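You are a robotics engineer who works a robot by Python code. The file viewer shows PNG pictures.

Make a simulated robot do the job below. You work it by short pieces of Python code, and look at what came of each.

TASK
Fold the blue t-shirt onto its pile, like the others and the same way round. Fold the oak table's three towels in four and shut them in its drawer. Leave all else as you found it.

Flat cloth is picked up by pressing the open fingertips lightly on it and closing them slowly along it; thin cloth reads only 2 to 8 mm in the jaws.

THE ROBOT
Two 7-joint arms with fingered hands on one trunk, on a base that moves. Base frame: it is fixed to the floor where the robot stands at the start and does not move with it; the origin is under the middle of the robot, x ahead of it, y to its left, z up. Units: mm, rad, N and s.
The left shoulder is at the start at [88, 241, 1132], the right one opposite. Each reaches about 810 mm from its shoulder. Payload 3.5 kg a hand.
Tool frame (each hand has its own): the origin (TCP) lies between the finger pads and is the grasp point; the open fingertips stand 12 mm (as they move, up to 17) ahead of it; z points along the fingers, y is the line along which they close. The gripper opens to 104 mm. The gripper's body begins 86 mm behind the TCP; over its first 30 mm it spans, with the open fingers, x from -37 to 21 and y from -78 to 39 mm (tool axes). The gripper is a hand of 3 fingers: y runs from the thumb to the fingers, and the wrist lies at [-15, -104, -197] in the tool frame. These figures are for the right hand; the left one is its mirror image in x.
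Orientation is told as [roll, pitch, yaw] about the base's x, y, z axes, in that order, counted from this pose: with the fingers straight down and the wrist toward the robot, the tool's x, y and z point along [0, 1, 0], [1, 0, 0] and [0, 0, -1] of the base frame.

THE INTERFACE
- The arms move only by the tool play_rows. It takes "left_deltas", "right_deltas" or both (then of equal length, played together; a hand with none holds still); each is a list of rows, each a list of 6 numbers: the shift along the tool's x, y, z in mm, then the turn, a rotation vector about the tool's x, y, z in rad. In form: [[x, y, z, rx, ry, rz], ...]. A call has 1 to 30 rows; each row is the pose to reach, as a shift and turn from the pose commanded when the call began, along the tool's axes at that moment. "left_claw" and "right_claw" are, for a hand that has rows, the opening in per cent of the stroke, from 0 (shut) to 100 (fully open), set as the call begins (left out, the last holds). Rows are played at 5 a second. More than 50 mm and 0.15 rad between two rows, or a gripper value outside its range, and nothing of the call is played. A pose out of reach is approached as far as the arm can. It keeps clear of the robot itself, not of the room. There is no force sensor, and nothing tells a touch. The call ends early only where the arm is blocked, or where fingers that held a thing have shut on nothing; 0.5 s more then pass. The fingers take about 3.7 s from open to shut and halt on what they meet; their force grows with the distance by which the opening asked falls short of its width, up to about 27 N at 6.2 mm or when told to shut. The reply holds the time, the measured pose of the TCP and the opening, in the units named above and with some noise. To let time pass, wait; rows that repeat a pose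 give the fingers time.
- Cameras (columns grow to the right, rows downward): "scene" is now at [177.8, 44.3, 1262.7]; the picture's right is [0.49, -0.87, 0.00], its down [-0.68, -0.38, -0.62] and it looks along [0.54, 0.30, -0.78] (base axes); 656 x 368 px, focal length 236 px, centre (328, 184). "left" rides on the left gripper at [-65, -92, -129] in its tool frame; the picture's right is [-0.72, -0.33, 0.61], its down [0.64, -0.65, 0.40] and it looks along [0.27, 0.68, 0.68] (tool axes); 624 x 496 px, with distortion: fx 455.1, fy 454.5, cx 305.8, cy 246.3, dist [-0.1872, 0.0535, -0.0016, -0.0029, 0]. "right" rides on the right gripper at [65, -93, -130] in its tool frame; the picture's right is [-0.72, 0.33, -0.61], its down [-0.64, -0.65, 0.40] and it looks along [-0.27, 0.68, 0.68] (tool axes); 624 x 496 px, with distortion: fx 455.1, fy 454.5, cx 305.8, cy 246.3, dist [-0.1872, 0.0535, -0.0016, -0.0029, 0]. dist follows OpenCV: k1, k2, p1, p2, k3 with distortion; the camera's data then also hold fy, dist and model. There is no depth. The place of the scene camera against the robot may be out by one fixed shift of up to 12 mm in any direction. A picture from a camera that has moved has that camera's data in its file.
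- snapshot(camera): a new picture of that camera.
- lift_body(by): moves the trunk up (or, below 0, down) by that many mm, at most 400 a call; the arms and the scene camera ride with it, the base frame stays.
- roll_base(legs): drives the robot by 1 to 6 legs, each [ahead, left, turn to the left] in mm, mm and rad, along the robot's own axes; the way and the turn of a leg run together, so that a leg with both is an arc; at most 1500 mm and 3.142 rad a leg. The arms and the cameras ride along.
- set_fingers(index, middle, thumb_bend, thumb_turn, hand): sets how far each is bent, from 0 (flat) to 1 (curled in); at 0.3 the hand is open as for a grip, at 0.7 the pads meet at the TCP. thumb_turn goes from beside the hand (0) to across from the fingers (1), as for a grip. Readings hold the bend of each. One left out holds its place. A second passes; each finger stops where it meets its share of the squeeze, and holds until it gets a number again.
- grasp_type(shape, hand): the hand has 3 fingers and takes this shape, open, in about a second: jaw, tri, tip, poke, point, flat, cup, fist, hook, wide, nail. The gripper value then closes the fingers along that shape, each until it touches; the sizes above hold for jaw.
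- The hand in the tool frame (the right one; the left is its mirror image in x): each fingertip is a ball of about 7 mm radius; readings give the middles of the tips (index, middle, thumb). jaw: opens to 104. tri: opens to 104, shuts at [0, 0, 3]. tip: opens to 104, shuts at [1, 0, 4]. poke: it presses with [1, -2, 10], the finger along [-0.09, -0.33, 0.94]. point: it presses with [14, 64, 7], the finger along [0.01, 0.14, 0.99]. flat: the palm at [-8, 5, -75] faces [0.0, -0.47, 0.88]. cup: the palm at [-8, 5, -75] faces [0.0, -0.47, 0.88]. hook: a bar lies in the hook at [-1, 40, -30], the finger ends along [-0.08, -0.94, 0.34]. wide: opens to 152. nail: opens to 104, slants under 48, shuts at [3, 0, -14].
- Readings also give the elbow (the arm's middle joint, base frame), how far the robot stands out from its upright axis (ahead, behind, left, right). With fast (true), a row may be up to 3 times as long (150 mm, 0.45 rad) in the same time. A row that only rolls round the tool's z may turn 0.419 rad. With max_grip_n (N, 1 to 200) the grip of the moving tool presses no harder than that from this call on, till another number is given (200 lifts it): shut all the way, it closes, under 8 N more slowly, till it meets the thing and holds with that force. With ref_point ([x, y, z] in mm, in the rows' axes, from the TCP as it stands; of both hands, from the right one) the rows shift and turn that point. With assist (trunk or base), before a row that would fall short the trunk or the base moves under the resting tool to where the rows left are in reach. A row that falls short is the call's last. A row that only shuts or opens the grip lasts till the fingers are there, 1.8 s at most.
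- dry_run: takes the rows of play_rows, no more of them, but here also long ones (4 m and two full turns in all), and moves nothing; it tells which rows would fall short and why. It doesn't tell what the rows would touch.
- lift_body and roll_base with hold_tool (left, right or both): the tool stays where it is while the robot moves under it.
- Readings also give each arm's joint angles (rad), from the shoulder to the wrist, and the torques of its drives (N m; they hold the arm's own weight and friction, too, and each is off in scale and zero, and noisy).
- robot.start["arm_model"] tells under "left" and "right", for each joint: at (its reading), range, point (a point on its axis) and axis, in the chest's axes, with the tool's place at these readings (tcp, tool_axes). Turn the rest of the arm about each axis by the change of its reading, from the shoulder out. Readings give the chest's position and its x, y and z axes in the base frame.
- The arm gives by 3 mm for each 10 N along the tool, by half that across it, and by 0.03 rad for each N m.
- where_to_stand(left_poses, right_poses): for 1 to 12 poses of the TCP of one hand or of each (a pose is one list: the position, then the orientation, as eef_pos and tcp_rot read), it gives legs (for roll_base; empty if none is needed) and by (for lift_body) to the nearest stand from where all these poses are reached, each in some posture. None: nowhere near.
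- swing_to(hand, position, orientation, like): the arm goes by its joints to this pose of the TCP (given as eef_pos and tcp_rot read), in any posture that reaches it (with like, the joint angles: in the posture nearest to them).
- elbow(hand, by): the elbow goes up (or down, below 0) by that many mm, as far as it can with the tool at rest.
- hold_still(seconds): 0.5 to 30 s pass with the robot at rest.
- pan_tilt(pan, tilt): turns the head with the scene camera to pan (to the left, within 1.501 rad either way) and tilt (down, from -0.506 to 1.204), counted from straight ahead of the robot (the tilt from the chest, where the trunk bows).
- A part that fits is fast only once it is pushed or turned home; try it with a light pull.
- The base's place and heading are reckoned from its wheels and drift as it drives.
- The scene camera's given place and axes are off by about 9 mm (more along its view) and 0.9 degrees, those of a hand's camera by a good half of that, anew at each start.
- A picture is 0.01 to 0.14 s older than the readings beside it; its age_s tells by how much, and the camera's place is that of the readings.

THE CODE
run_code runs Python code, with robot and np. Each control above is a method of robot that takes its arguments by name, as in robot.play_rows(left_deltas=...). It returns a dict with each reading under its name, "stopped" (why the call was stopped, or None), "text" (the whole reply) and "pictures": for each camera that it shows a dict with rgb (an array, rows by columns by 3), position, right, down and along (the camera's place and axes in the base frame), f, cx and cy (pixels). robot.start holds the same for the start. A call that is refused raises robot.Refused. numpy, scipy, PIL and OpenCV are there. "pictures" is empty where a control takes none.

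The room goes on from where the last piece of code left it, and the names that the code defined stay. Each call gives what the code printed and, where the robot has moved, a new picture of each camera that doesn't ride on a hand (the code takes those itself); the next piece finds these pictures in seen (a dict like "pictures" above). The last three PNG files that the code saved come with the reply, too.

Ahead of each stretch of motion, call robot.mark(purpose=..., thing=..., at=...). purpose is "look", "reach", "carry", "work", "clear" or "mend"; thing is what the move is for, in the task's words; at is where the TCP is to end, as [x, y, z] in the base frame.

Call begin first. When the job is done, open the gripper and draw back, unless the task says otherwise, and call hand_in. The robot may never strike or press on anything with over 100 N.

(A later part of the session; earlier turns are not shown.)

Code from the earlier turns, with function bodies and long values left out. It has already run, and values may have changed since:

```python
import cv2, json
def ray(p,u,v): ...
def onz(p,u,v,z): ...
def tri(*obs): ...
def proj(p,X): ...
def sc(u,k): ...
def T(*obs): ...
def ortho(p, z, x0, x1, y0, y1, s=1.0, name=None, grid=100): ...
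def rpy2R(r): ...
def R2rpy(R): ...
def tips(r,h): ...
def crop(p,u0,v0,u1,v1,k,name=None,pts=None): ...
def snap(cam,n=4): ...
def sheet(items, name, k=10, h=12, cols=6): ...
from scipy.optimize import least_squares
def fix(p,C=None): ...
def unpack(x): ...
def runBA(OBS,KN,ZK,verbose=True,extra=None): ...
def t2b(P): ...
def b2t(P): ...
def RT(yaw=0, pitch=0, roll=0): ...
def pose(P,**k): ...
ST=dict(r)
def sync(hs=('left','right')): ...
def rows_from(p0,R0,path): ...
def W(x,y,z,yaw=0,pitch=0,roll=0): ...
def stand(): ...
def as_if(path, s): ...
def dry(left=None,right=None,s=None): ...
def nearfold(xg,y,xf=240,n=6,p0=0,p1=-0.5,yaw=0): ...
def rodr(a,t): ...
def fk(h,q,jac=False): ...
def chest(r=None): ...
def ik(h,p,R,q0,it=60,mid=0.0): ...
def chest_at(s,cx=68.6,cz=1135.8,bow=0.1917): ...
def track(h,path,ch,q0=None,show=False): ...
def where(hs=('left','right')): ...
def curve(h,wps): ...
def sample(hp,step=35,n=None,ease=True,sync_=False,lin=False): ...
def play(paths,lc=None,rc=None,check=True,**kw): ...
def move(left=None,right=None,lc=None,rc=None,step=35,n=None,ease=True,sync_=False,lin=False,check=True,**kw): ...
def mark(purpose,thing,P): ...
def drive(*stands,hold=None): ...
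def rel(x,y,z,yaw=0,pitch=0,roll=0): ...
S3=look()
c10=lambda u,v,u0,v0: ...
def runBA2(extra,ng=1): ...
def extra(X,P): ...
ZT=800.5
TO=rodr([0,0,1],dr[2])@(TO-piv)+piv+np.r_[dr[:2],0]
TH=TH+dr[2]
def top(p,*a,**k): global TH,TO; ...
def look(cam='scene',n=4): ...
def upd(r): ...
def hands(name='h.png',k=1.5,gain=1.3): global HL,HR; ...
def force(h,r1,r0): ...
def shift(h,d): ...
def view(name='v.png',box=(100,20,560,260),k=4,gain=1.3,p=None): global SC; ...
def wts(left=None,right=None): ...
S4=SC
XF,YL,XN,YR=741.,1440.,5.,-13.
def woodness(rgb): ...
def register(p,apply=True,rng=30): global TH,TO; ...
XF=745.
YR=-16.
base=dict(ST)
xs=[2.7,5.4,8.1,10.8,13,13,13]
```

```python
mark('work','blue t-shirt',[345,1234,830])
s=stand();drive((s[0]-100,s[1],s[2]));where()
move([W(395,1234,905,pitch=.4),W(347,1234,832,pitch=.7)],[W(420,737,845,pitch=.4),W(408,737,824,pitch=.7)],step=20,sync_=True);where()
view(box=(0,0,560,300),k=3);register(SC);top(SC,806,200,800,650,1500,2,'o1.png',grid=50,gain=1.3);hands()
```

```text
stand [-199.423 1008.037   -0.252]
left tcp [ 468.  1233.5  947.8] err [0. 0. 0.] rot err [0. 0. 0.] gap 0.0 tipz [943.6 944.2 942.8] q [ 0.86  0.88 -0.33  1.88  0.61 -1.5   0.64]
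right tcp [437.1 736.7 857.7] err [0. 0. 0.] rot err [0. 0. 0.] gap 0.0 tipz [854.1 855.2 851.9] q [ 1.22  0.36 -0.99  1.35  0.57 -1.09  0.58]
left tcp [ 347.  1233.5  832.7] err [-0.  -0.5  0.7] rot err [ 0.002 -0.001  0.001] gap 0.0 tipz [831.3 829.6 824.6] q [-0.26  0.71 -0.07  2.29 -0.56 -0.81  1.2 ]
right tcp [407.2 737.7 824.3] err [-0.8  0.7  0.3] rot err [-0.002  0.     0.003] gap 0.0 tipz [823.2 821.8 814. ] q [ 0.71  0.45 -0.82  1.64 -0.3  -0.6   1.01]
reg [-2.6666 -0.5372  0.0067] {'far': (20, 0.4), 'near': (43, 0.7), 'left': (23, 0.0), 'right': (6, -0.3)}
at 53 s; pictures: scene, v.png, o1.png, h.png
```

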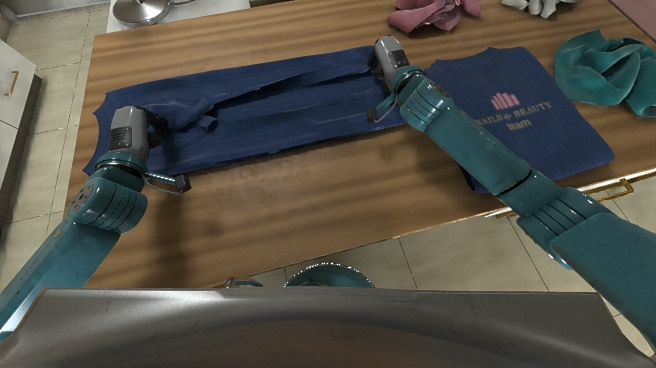

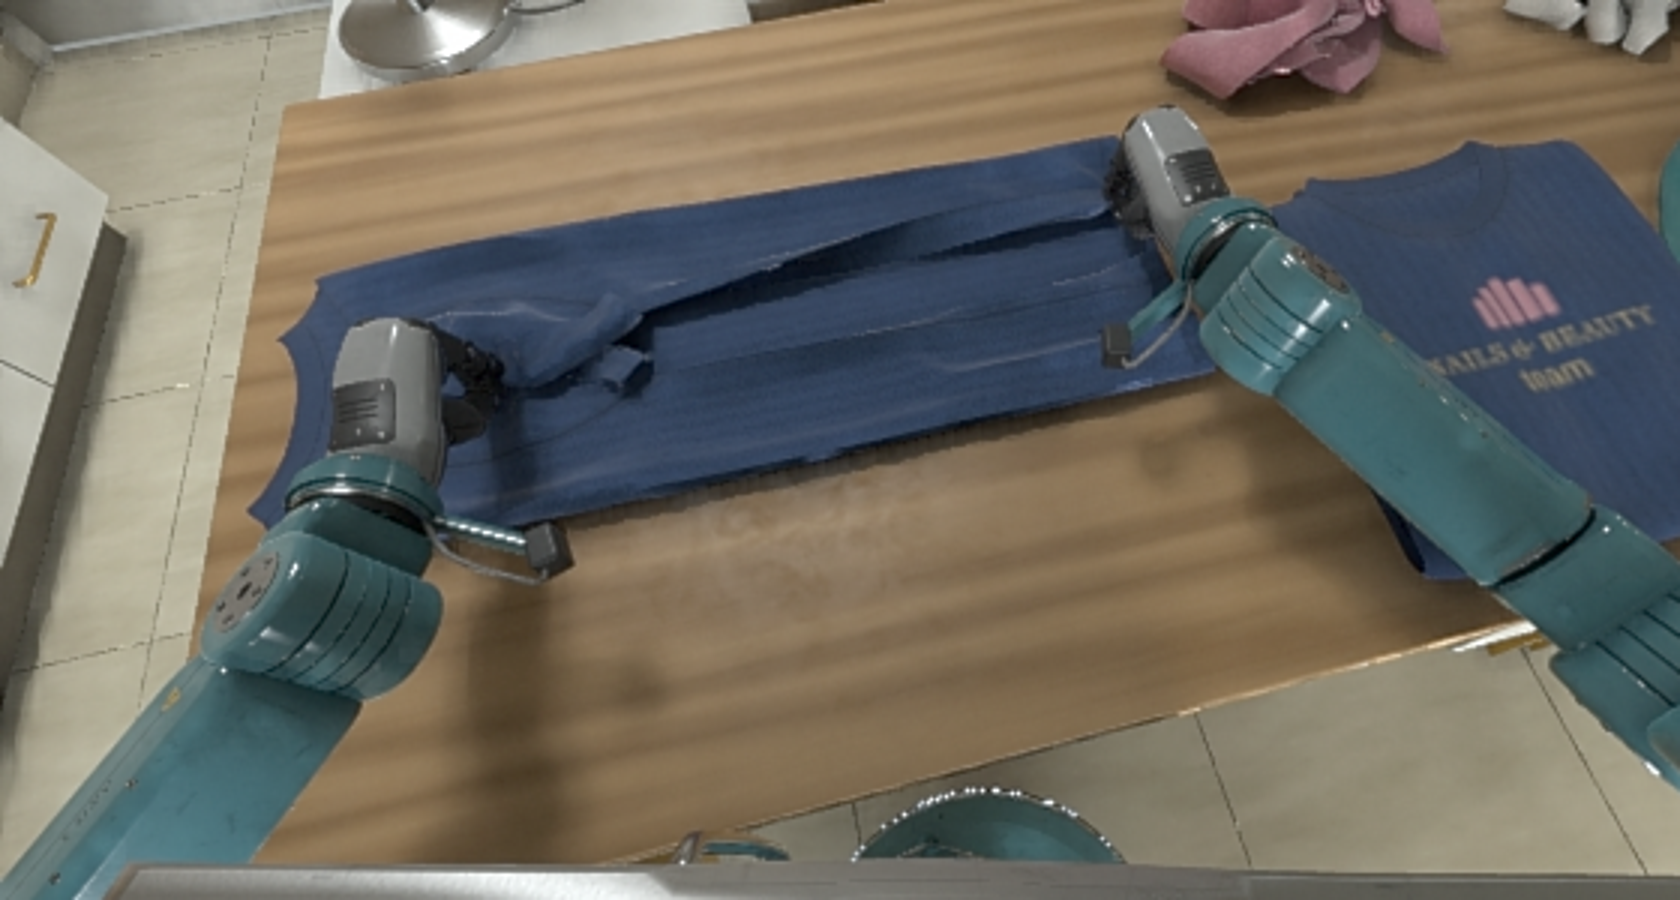

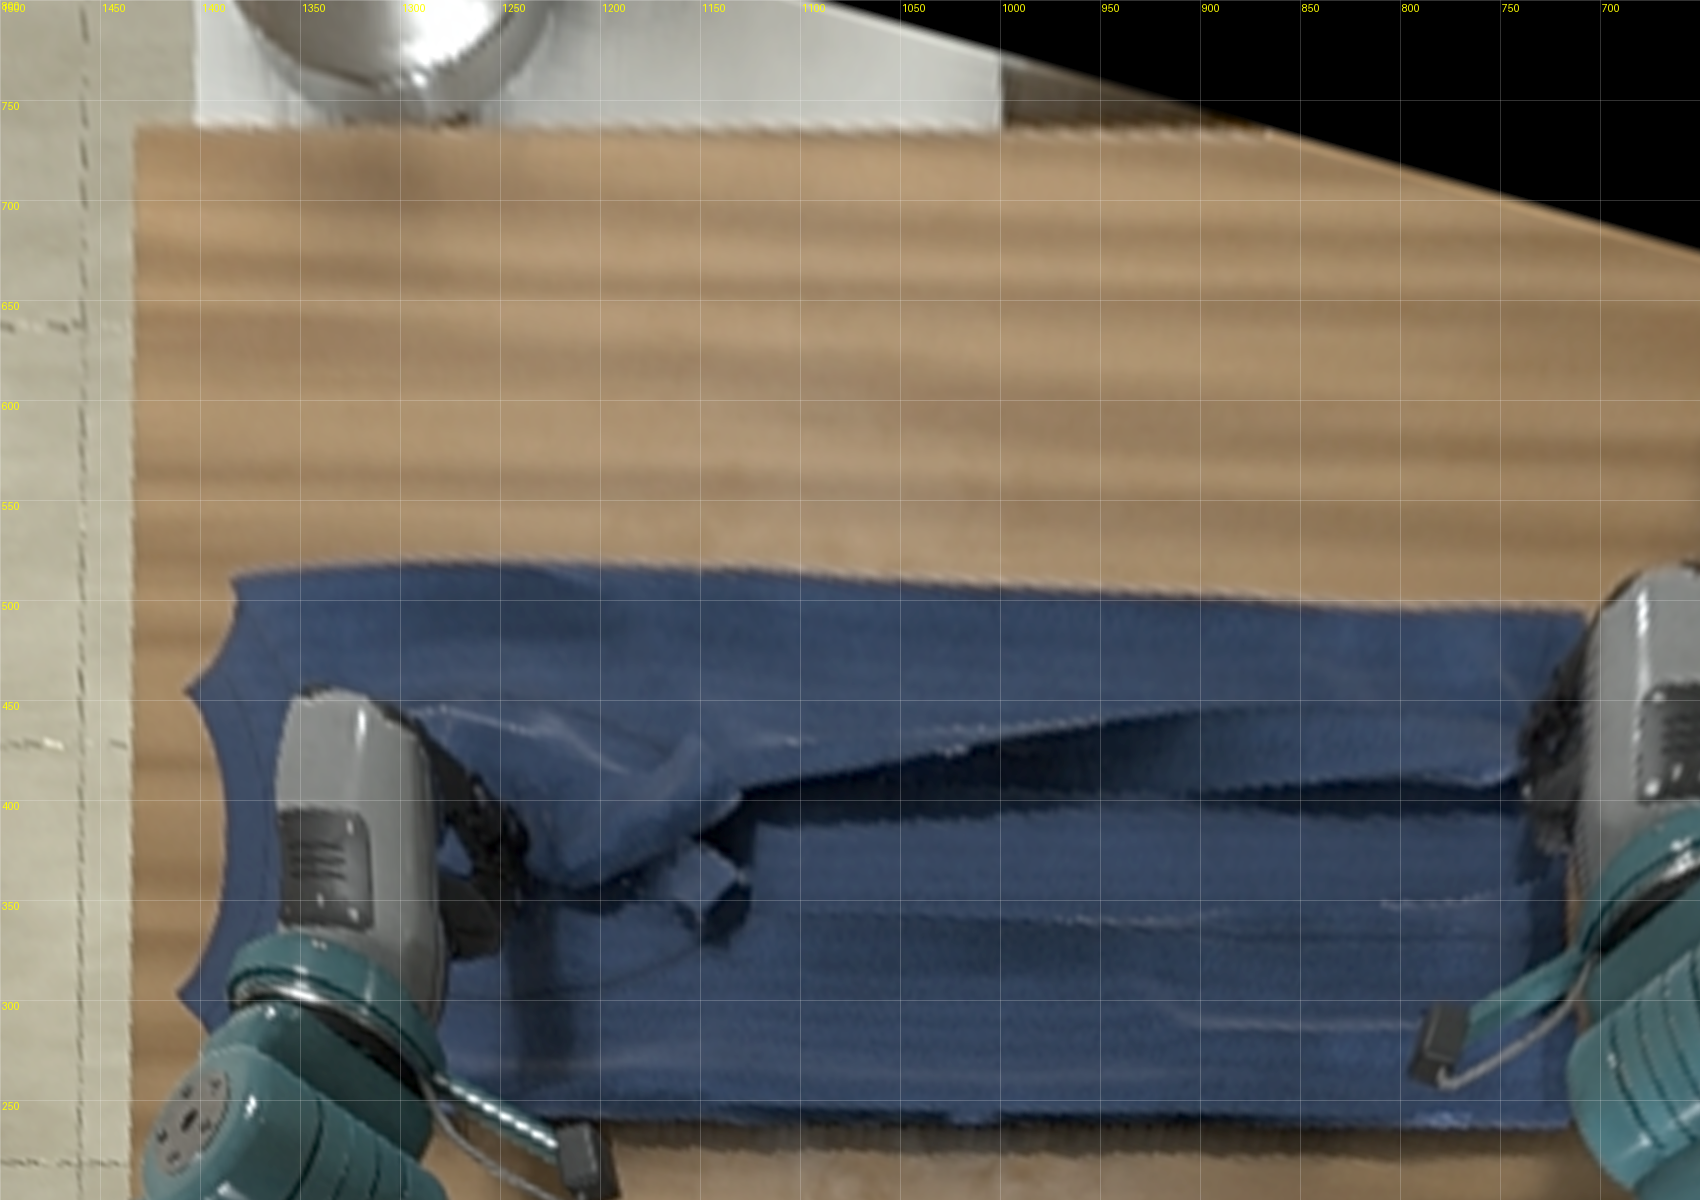

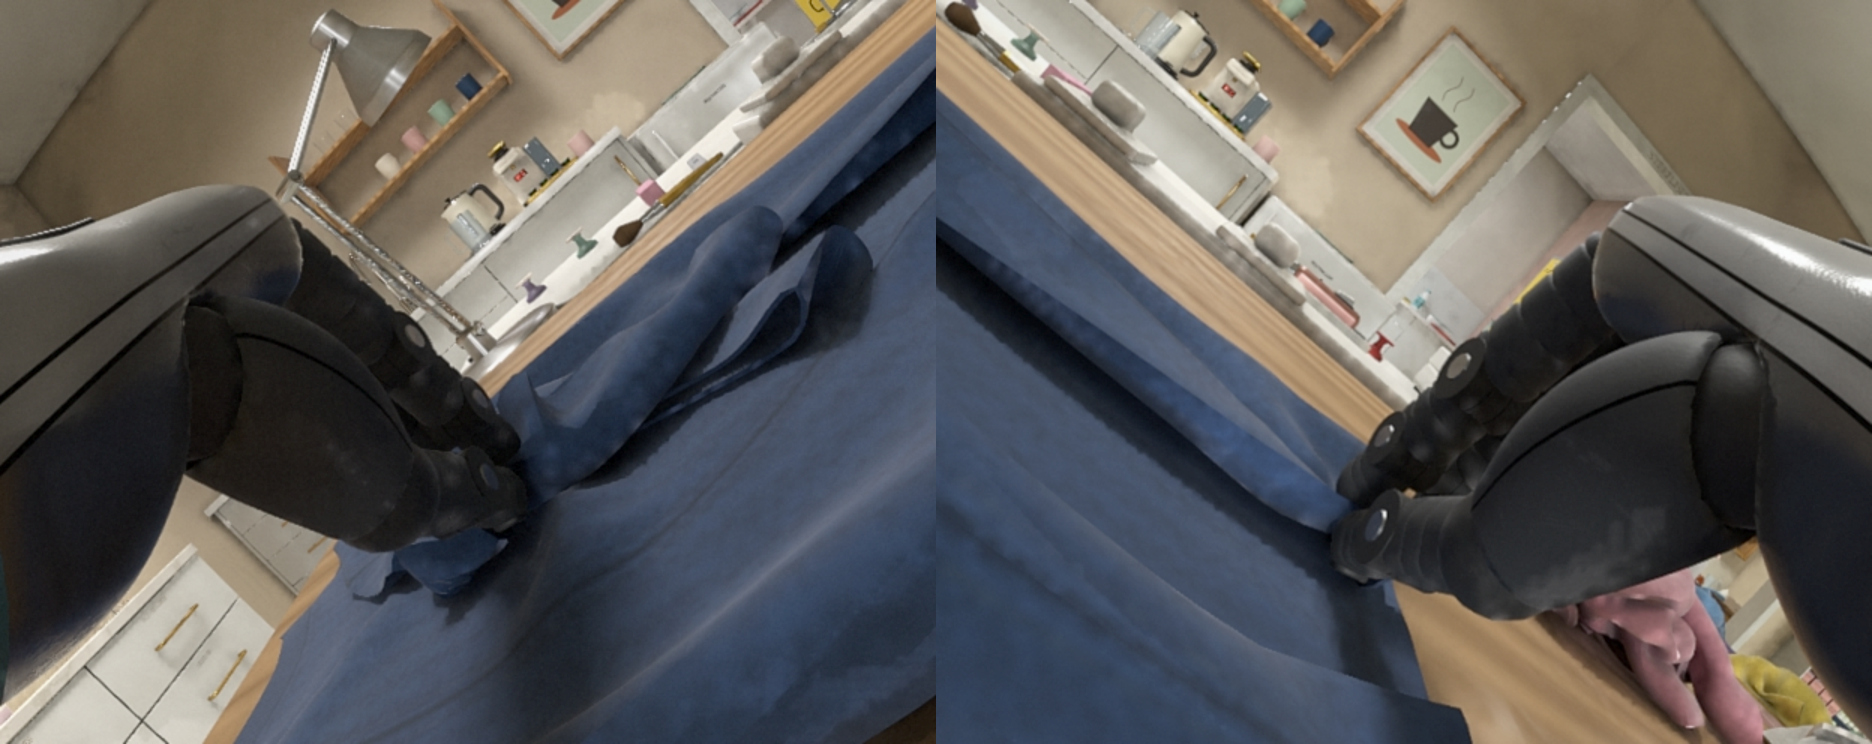

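```python
move([W(341,1234,833,pitch=.65),W(334,1234,832,pitch=.6)],[W(425,737,836,pitch=.65),W(434,737,826,pitch=.6)],n=4,sync_=True);where()
view(box=(0,0,560,300),k=3);top(SC,806,200,800,650,1500,2,'o1.png',grid=50,gain=1.3)
```

```text
left tcp [ 333.7 1234.1  832.9] err [-0.3  0.1  0.9] rot err [ 0.001 -0.001 -0.001] gap 0.0 tipz [831.  829.6 825.3] q [-0.28  0.78 -0.06  2.37 -0.41 -0.93  1.15]
right tcp [433.1 736.9 827.1] err [-0.9 -0.1  1.1] rot err [-0.     0.003  0.003] gap 0.0 tipz [825.5 824.5 817.4] q [ 0.86  0.44 -0.9   1.53 -0.08 -0.66  0.92]
at 55 s; pictures: scene, v.png, o1.png
```

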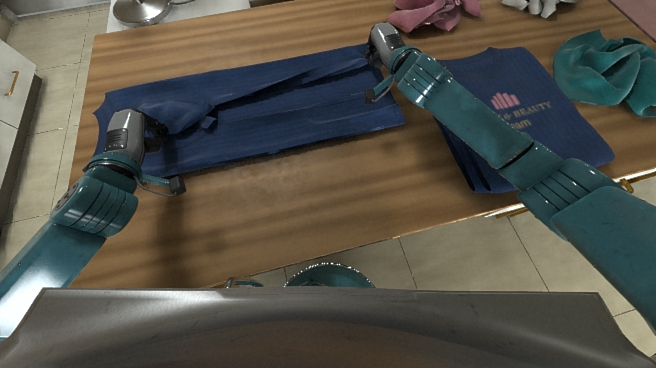

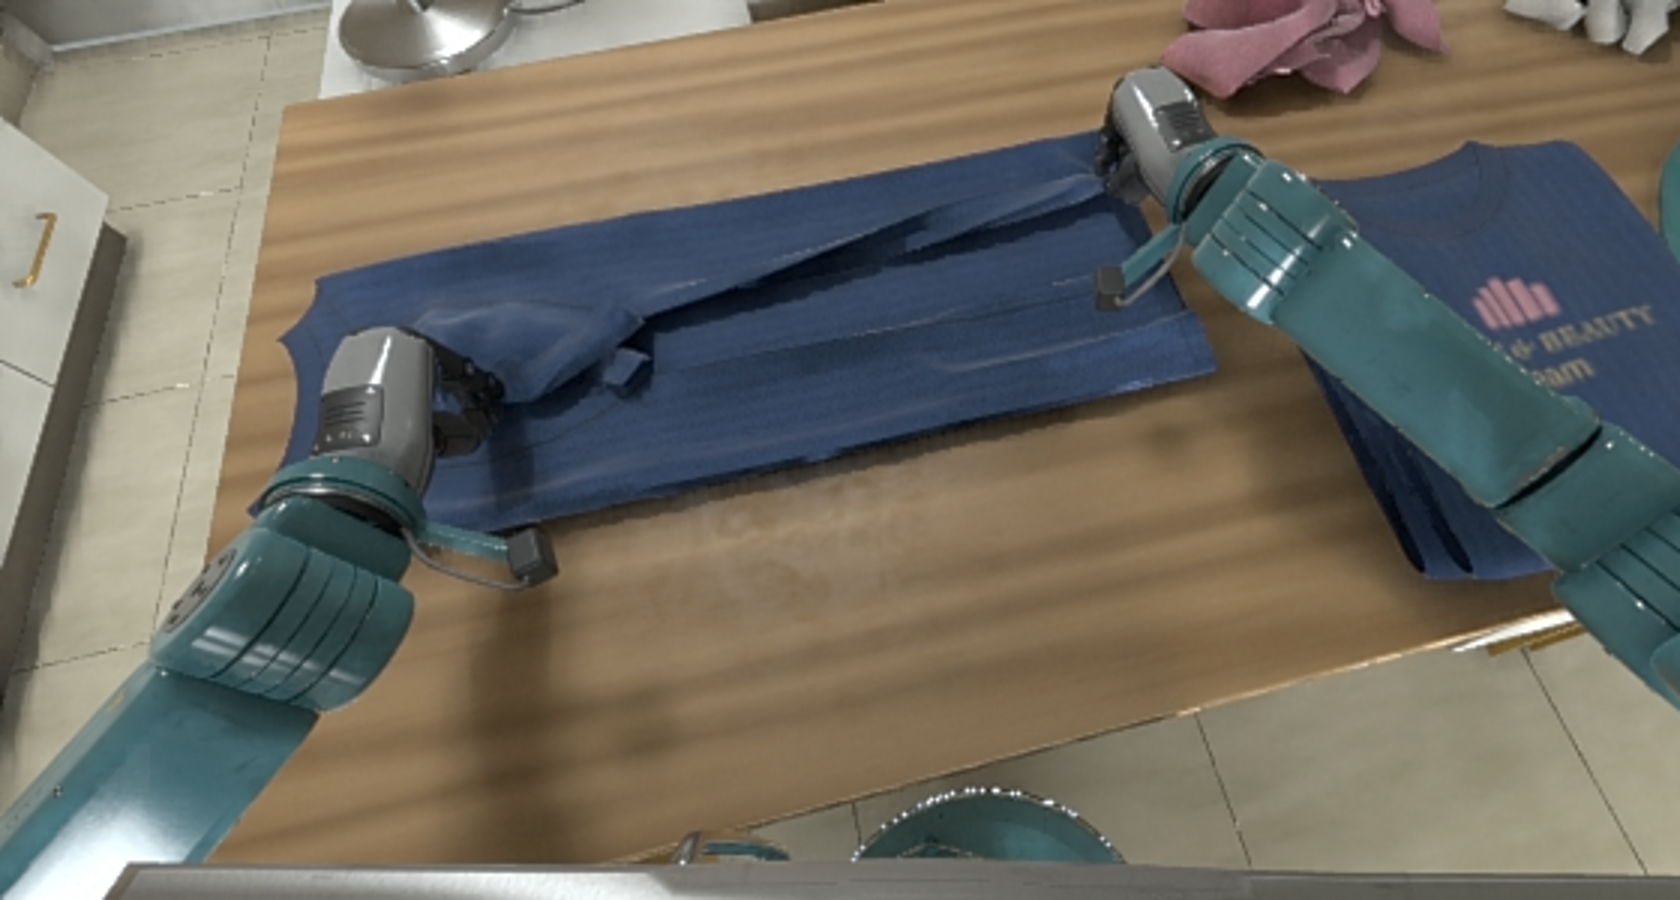

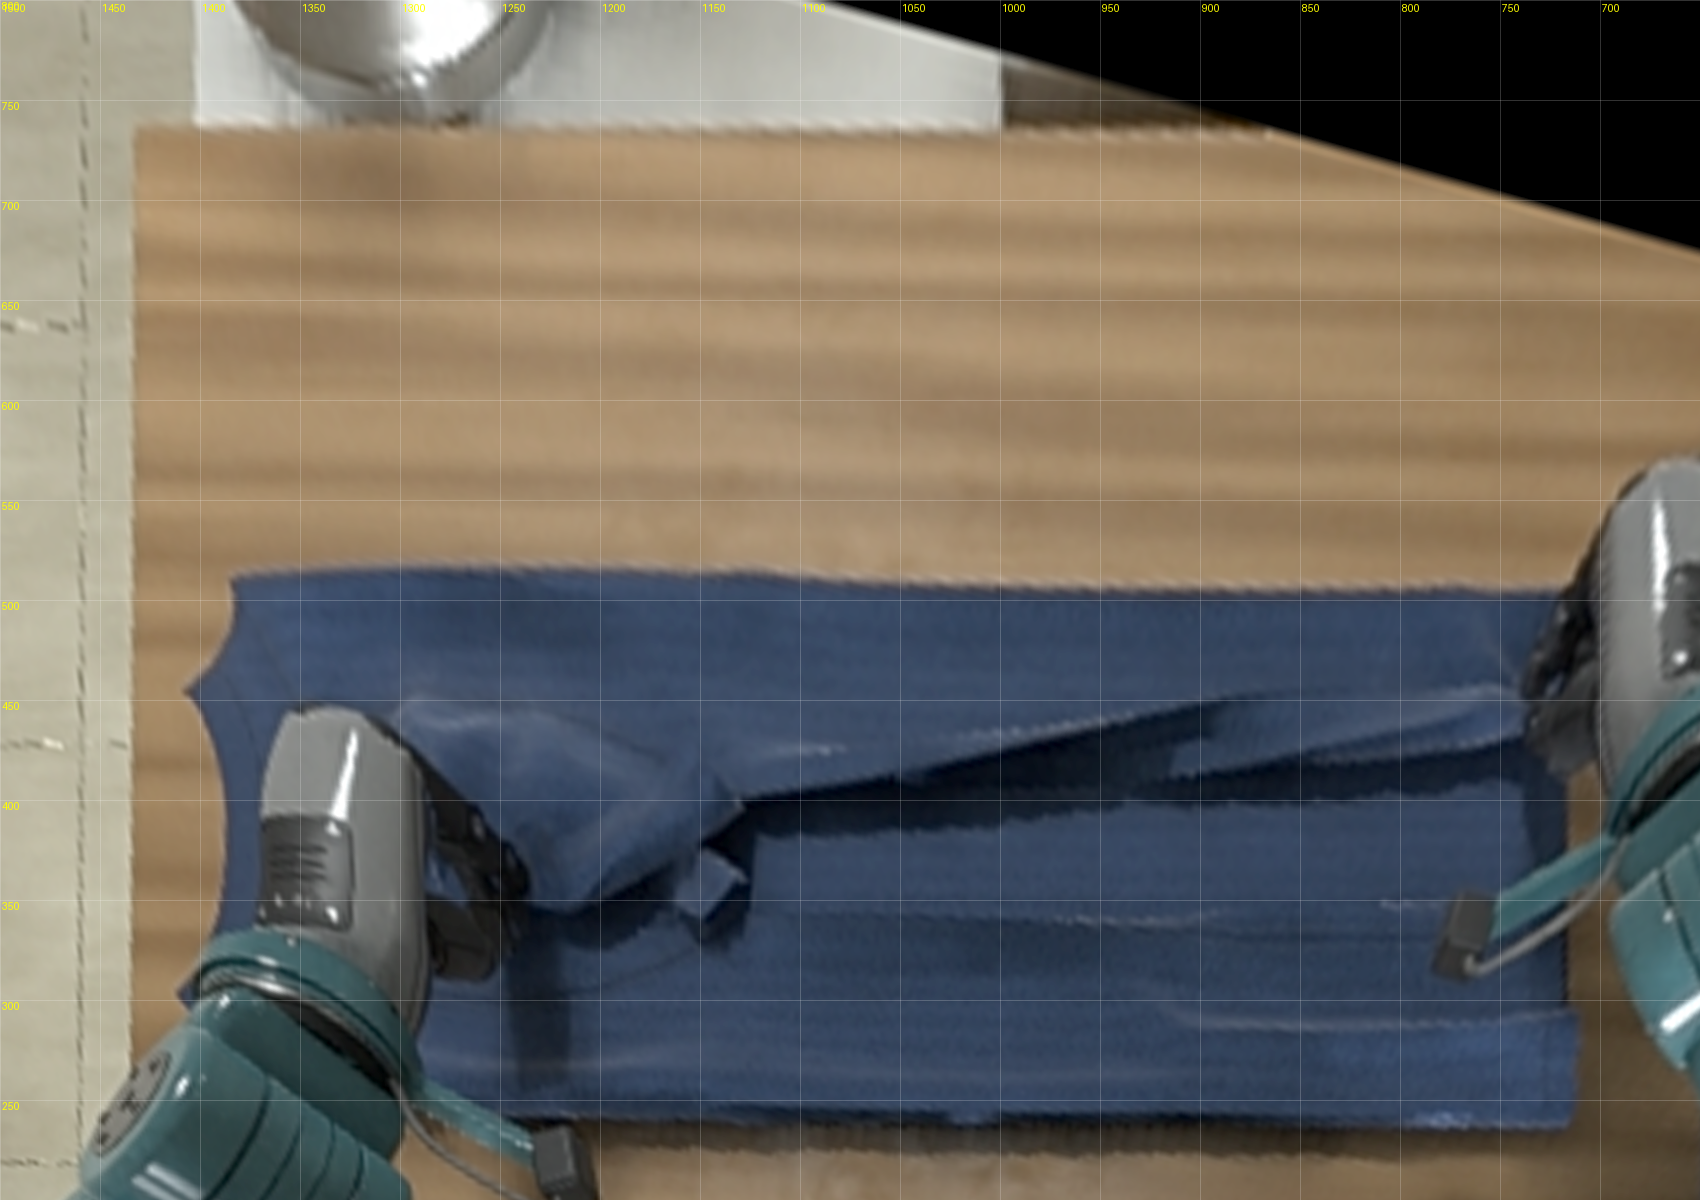

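```python
mark('clear','blue t-shirt',[300,1234,875])
move([W(330,1234,831,pitch=.35),W(318,1234,828,pitch=.05),W(285,1234,827,pitch=-.1),W(295,1234,880,pitch=-.15)],[W(430,737,825,pitch=.35),W(418,737,822,pitch=.05),W(378,737,821,pitch=-.1),W(360,725,885,pitch=-.1)],lc=28,rc=28,step=22,sync_=True);where()
view(box=(0,0,560,300),k=3);top(SC,806,200,800,650,1500,2,'o1.png',grid=50,gain=1.3);hands()
```

```text
left tcp [ 294.8 1234.5  880.5] err [-0.2  0.5  0.5] rot err [ 0.002  0.002 -0.003] gap 28.5 tipz [873.3 873.6 881.6] q [ 0.36  1.06 -0.1   2.36  0.83 -1.7   0.94]
right tcp [358.8 725.  885.7] err [-1.2 -0.   0.7] rot err [-0.     0.002  0.002] gap 28.5 tipz [879.2 879.8 885. ] q [ 1.29  0.49 -0.99  1.57  0.82 -1.43  0.6 ]
at 59 s; pictures: scene, v.png, o1.png, h.png
```

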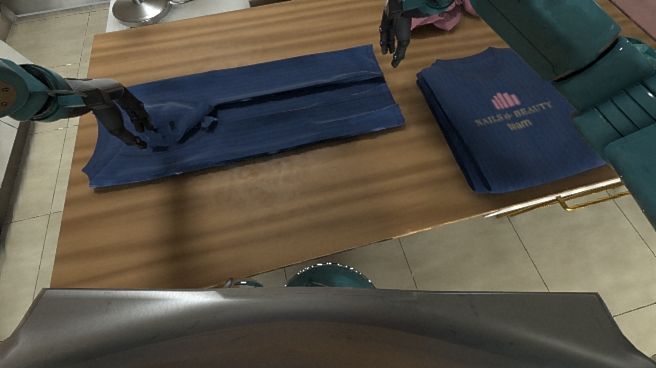

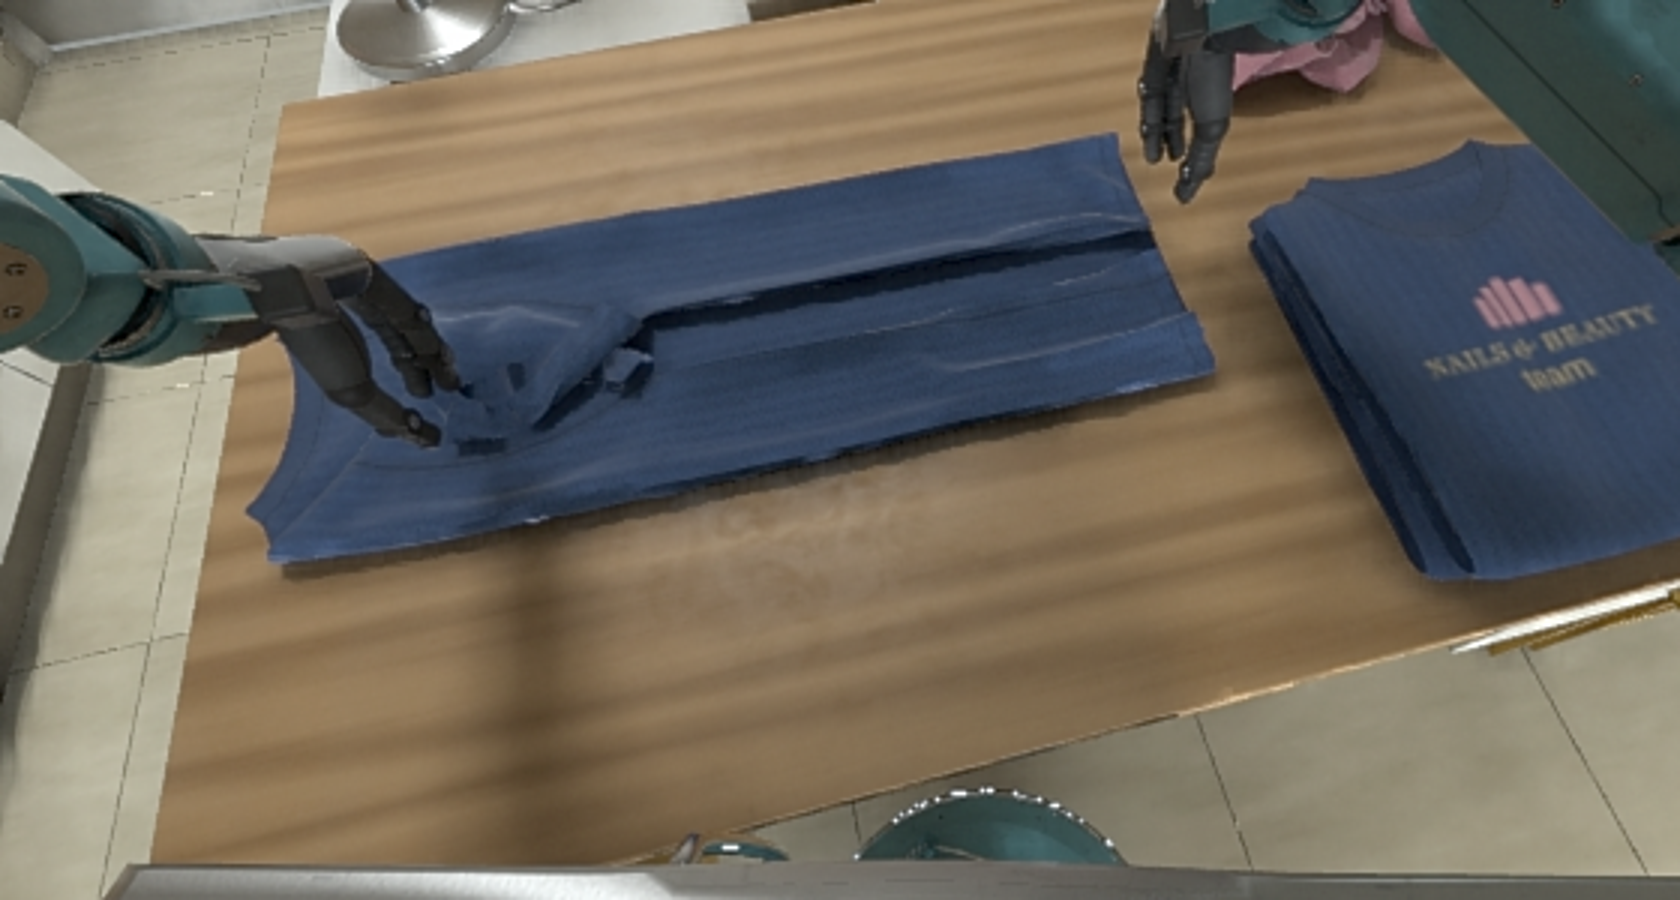

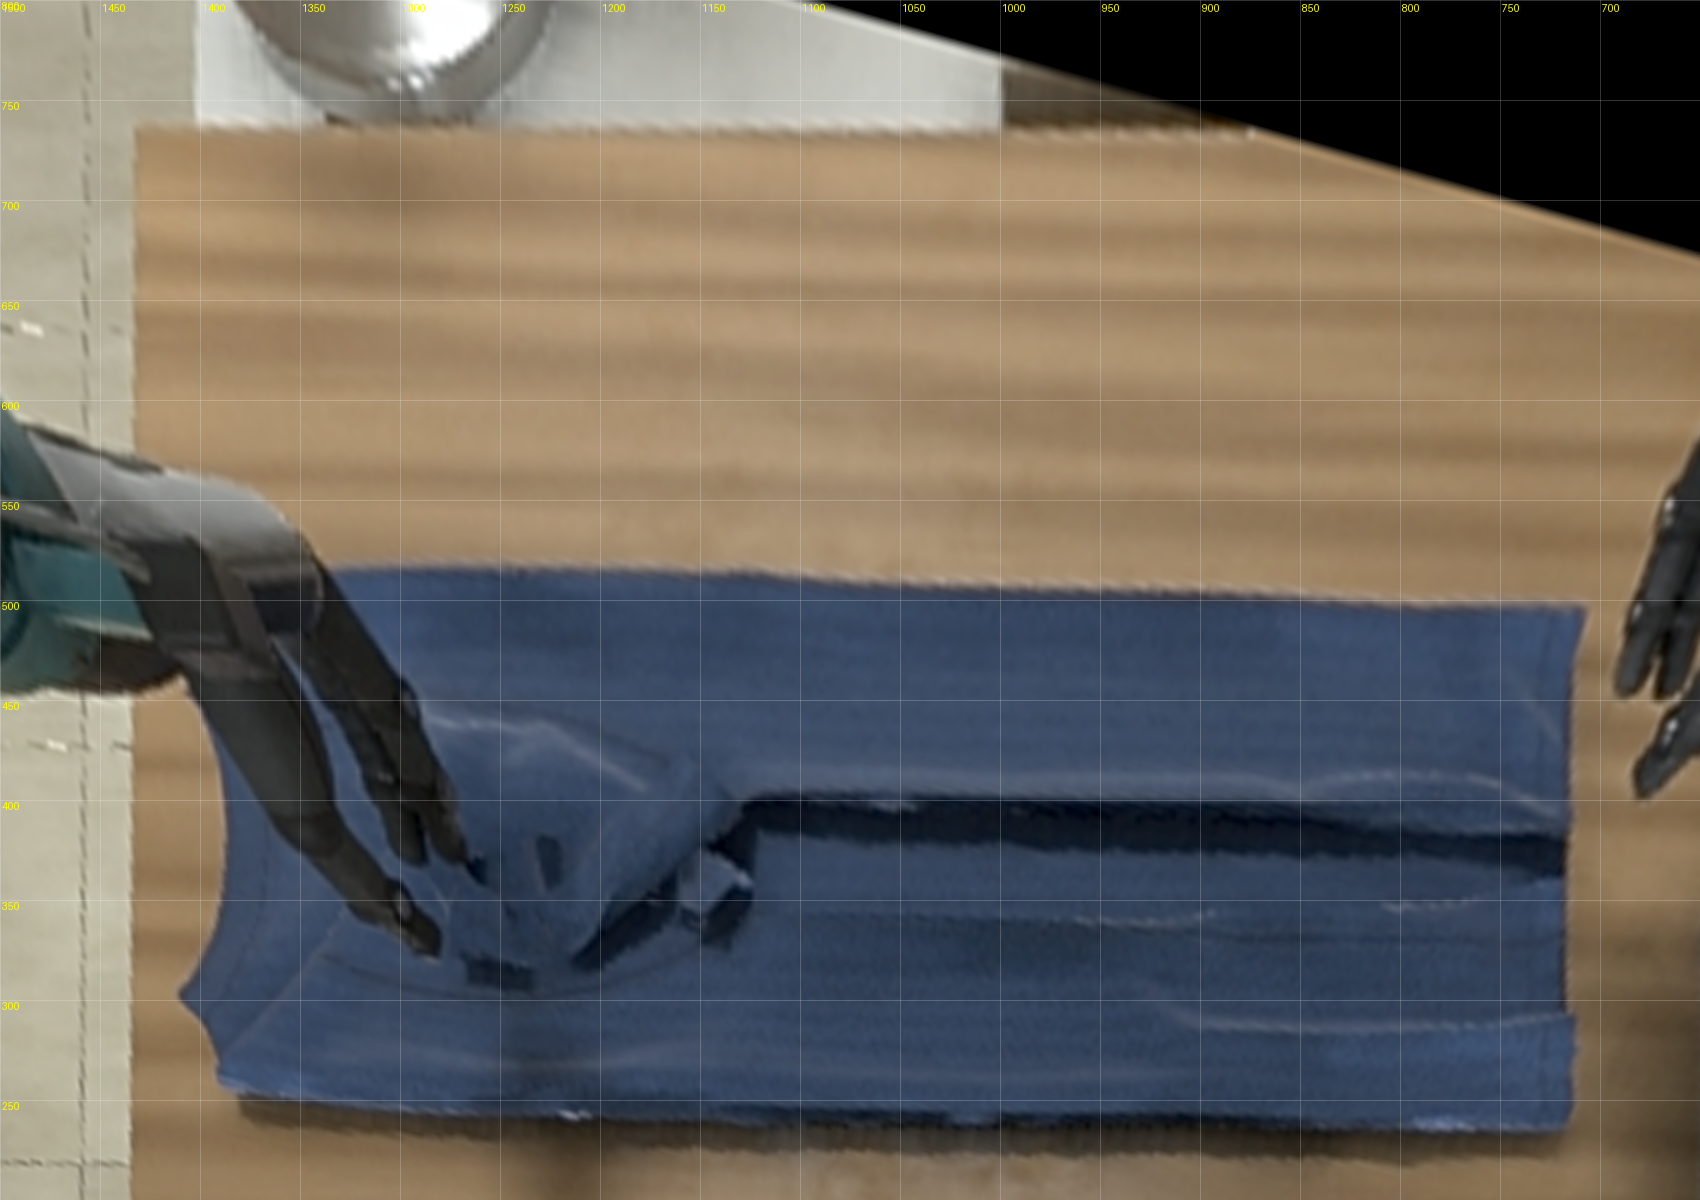

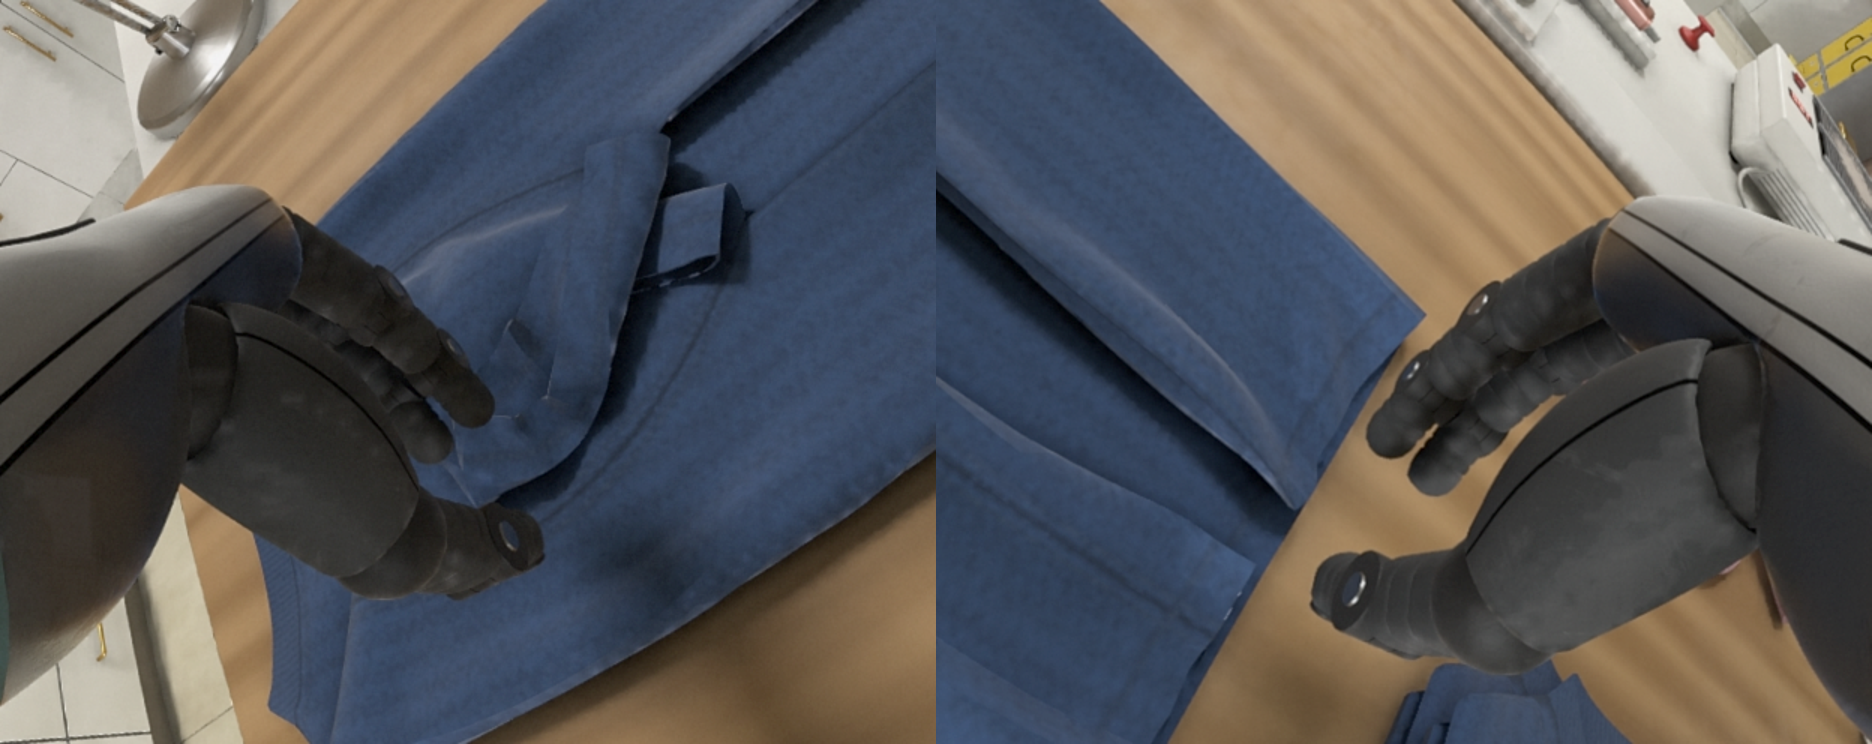

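```python
YL_,YR_=-.78,.78
a=[W(469,739,860,YL_),W(469,739,814,YL_),W(460,850,1025,YL_)];b=[W(260,738,860,YR_),W(260,738,814,YR_),W(270,850,1025,YR_)]
print(dry([W(430,900,900,-.4)]+a,[W(280,735,890,.4)]+b,(-230,830,-.3)).split('left fingertips')[0])
print(dry([W(430,1340,900,-.4),W(460,1290,1025,YL_),W(460,1370,920,YL_),W(460,1405,830,YL_)],[W(280,1170,890,.4),W(270,1290,1025,YR_),W(270,1370,920,YR_),W(270,1405,830,YR_)],(-230,1270,-.3)).split('left fingertips')[0])
print(b2t(onz(fix(S3),sc(728,3),sc(886,3),0)))
```

```text
every row is in reach

every row is in reach

[  44.3694 1414.7519    0.    ]
at 59 s; pictures: scene
```

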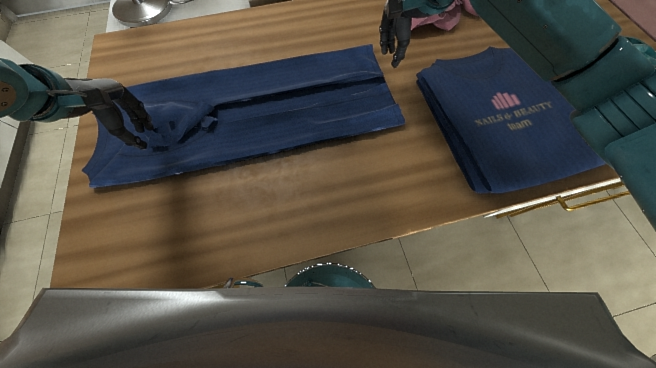

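```python
mark('reach','blue t-shirt',[469,739,815])
drive((-230,830,-.3),hold='right')
view(box=(0,0,656,300),k=3);register(SC);sync();where();top(SC,806,150,600,600,1500,2,'o1.png',grid=50,gain=1.3)
```

```text
stand [-229.193  828.691   -0.31 ]
reg [-0.4059 -1.4864 -0.0018] {'far': (25, 0.5), 'near': (34, 0.4), 'right': (20, -0.2)}
left tcp [ 271.5 1034.2  880.5] err [0. 0. 0.] rot err [0. 0. 0.] gap 28.5 tipz [873.3 873.7 881.5] q [ 0.36  1.06 -0.11  2.36  0.82 -1.7   0.94]
right tcp [360.2 727.1 885.6] err [0. 0. 0.] rot err [0. 0. 0.] gap 28.5 tipz [879.1 879.7 884.9] q [ 1.4  -0.06 -1.14  1.19  0.67 -1.43  0.78]
at 63 s; pictures: scene, v.png, o1.png
```

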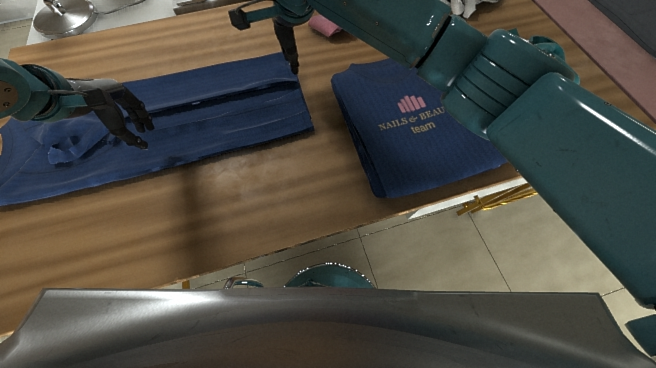

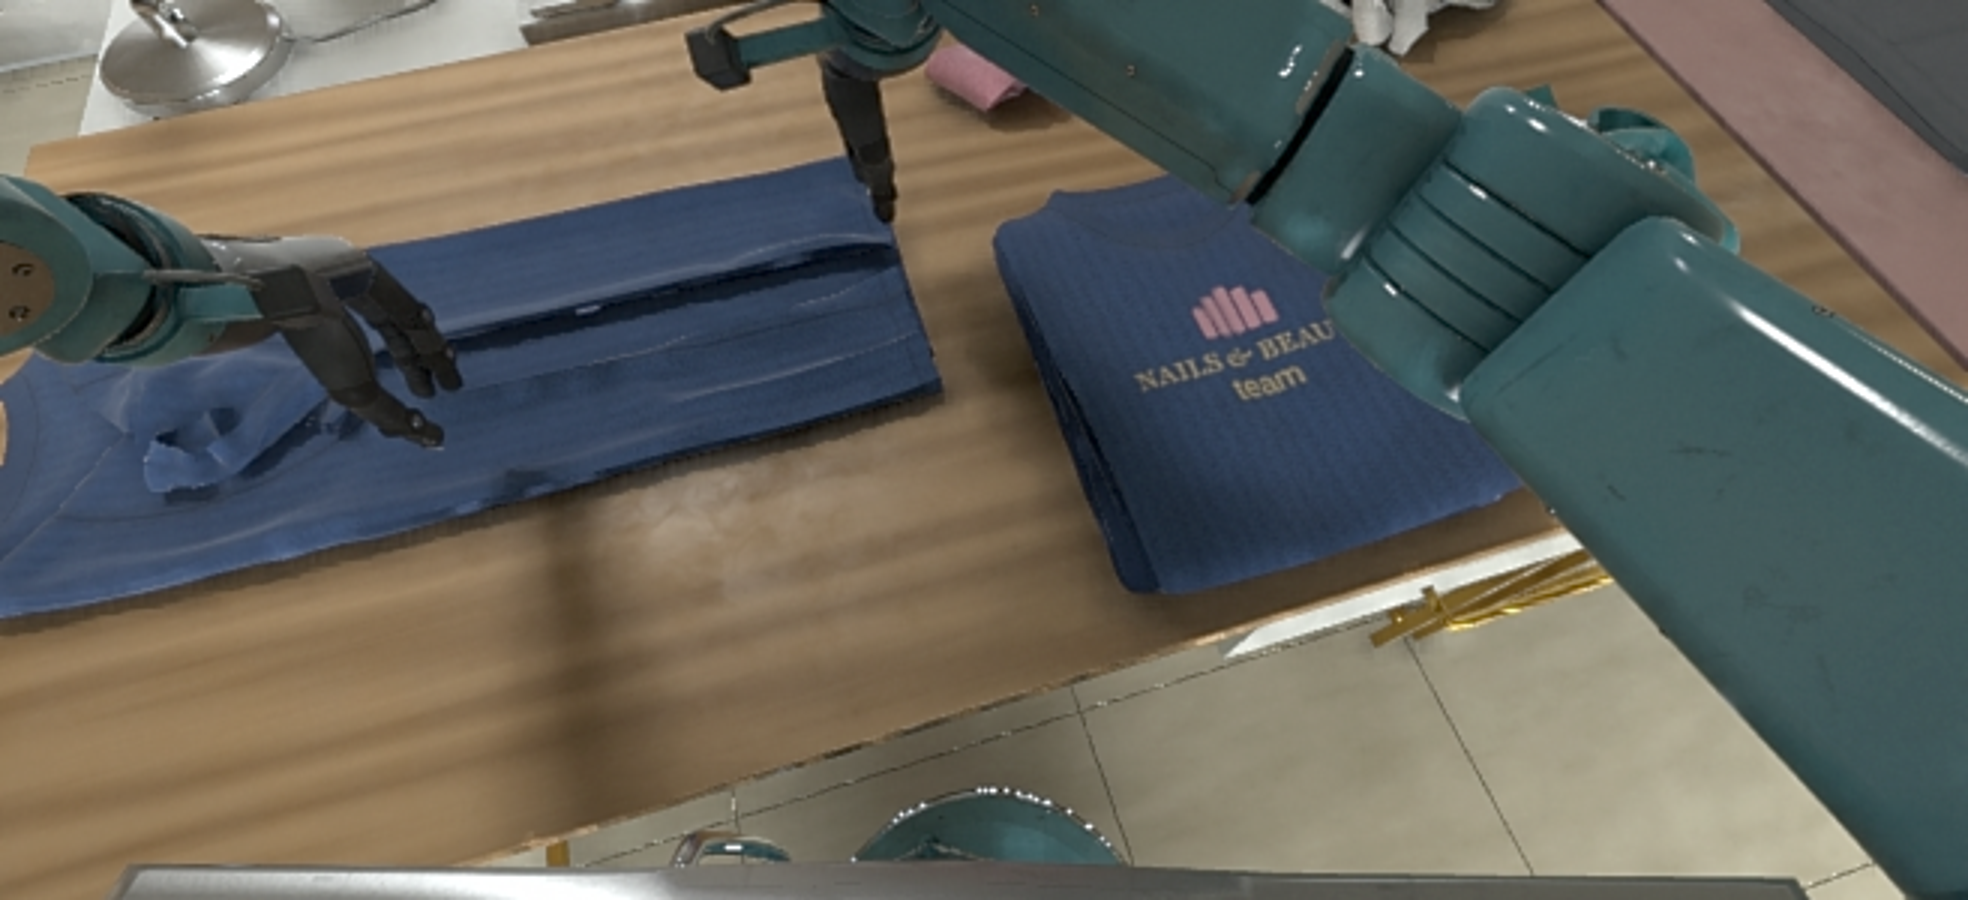

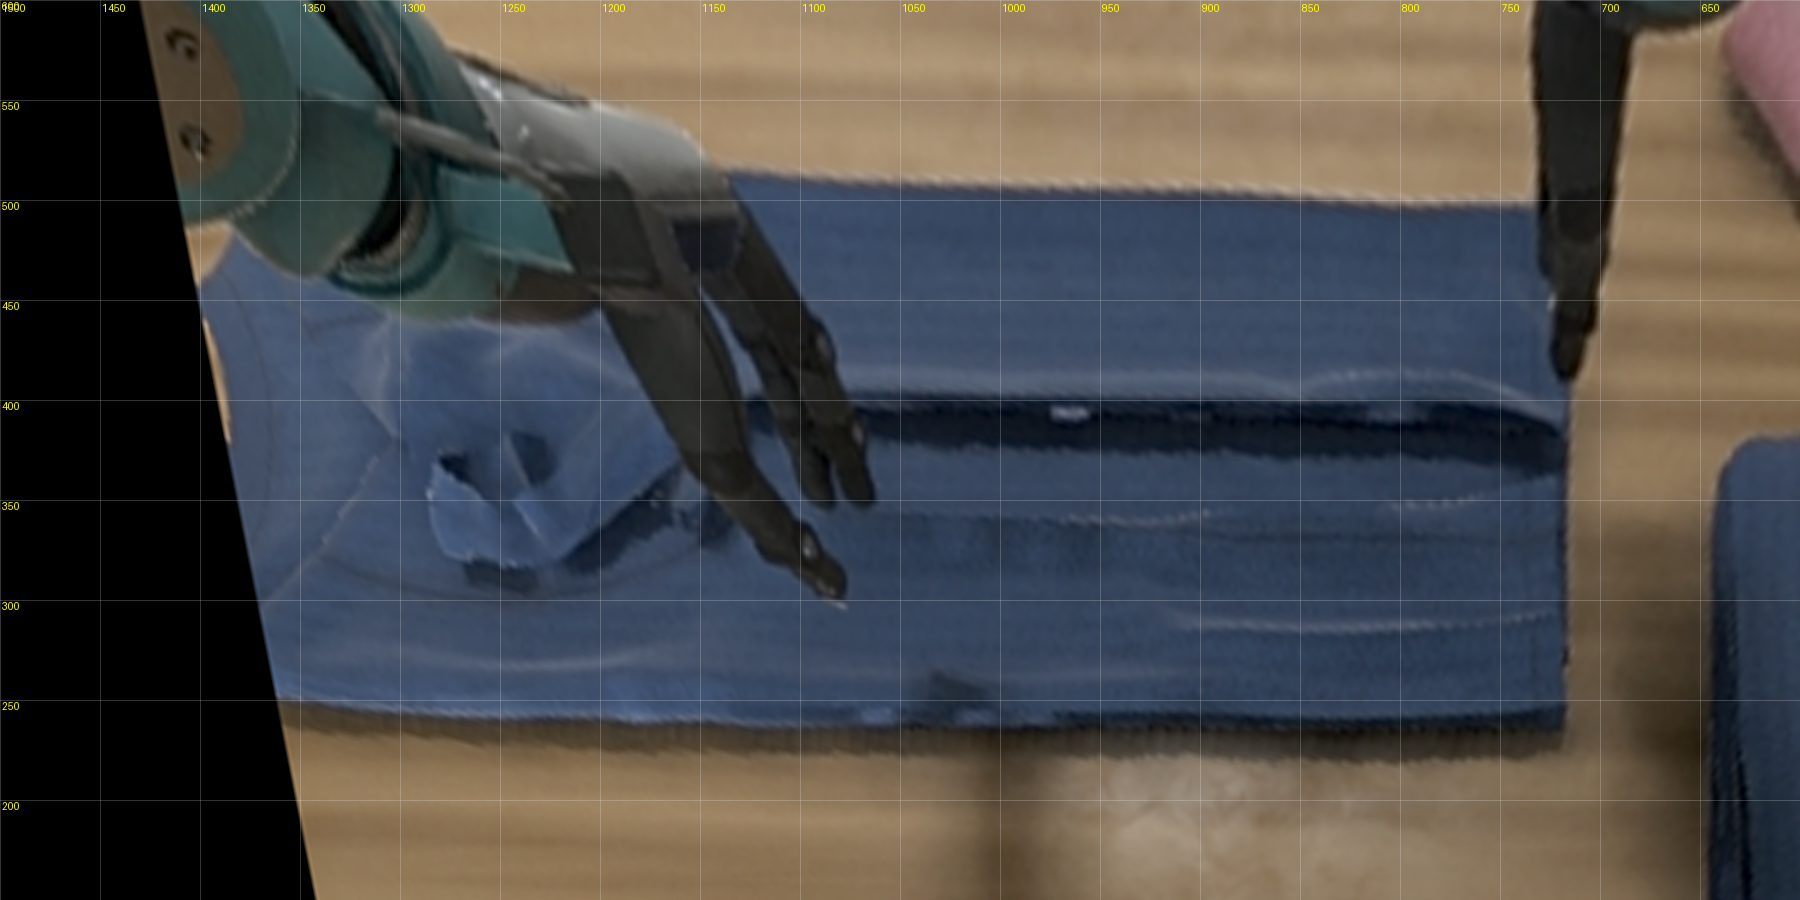

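```python
move([W(420,880,885,-.4,0),W(465,742,835,YL_,.03)],[W(290,735,880,.4,0),W(259,741,835,YR_,.04)],step=35,sync_=True)
base=dict(ST)
move([W(465,742,814.5,YL_,.03)],[W(259,741,814.5,YR_,.04)],n=3,check=False)
where();print([force(h,ST,base).round(1) for h in('left','right')],ST['chest position'])
hands();print(b2t(tips(ST,'left')),b2t(tips(ST,'right')))
```

```text
left tcp [465.2 741.3 816.5] err [ 0.2 -0.7  2. ] rot err [-0.001 -0.     0.002] gap 28.5 tipz [813.3 813.5 813.4] q [ 1.14  0.24 -0.71  1.07  0.71 -1.09 -0.01]
right tcp [259.3 740.9 815.3] err [ 0.3 -0.1  0.8] rot err [-0.005 -0.002 -0.001] gap 28.5 tipz [812.  812.5 811.3] q [ 1.18  0.3  -1.26  1.67  0.91 -1.04  0.18]
[array([ 1.3, -2.3, -3.2]), array([ 1.3,  2. , -3.2])] [262.7, 726.5, 1136.6]
[[477.1948 721.6735 813.29  ]
 [488.3922 734.0895 813.4651]
 [448.845  757.1641 813.3914]] [[271.0912 760.7293 811.9869]
 [282.1907 748.219  812.4793]
 [243.3421 724.7825 811.2733]]
at 67 s; pictures: scene, h.png
```

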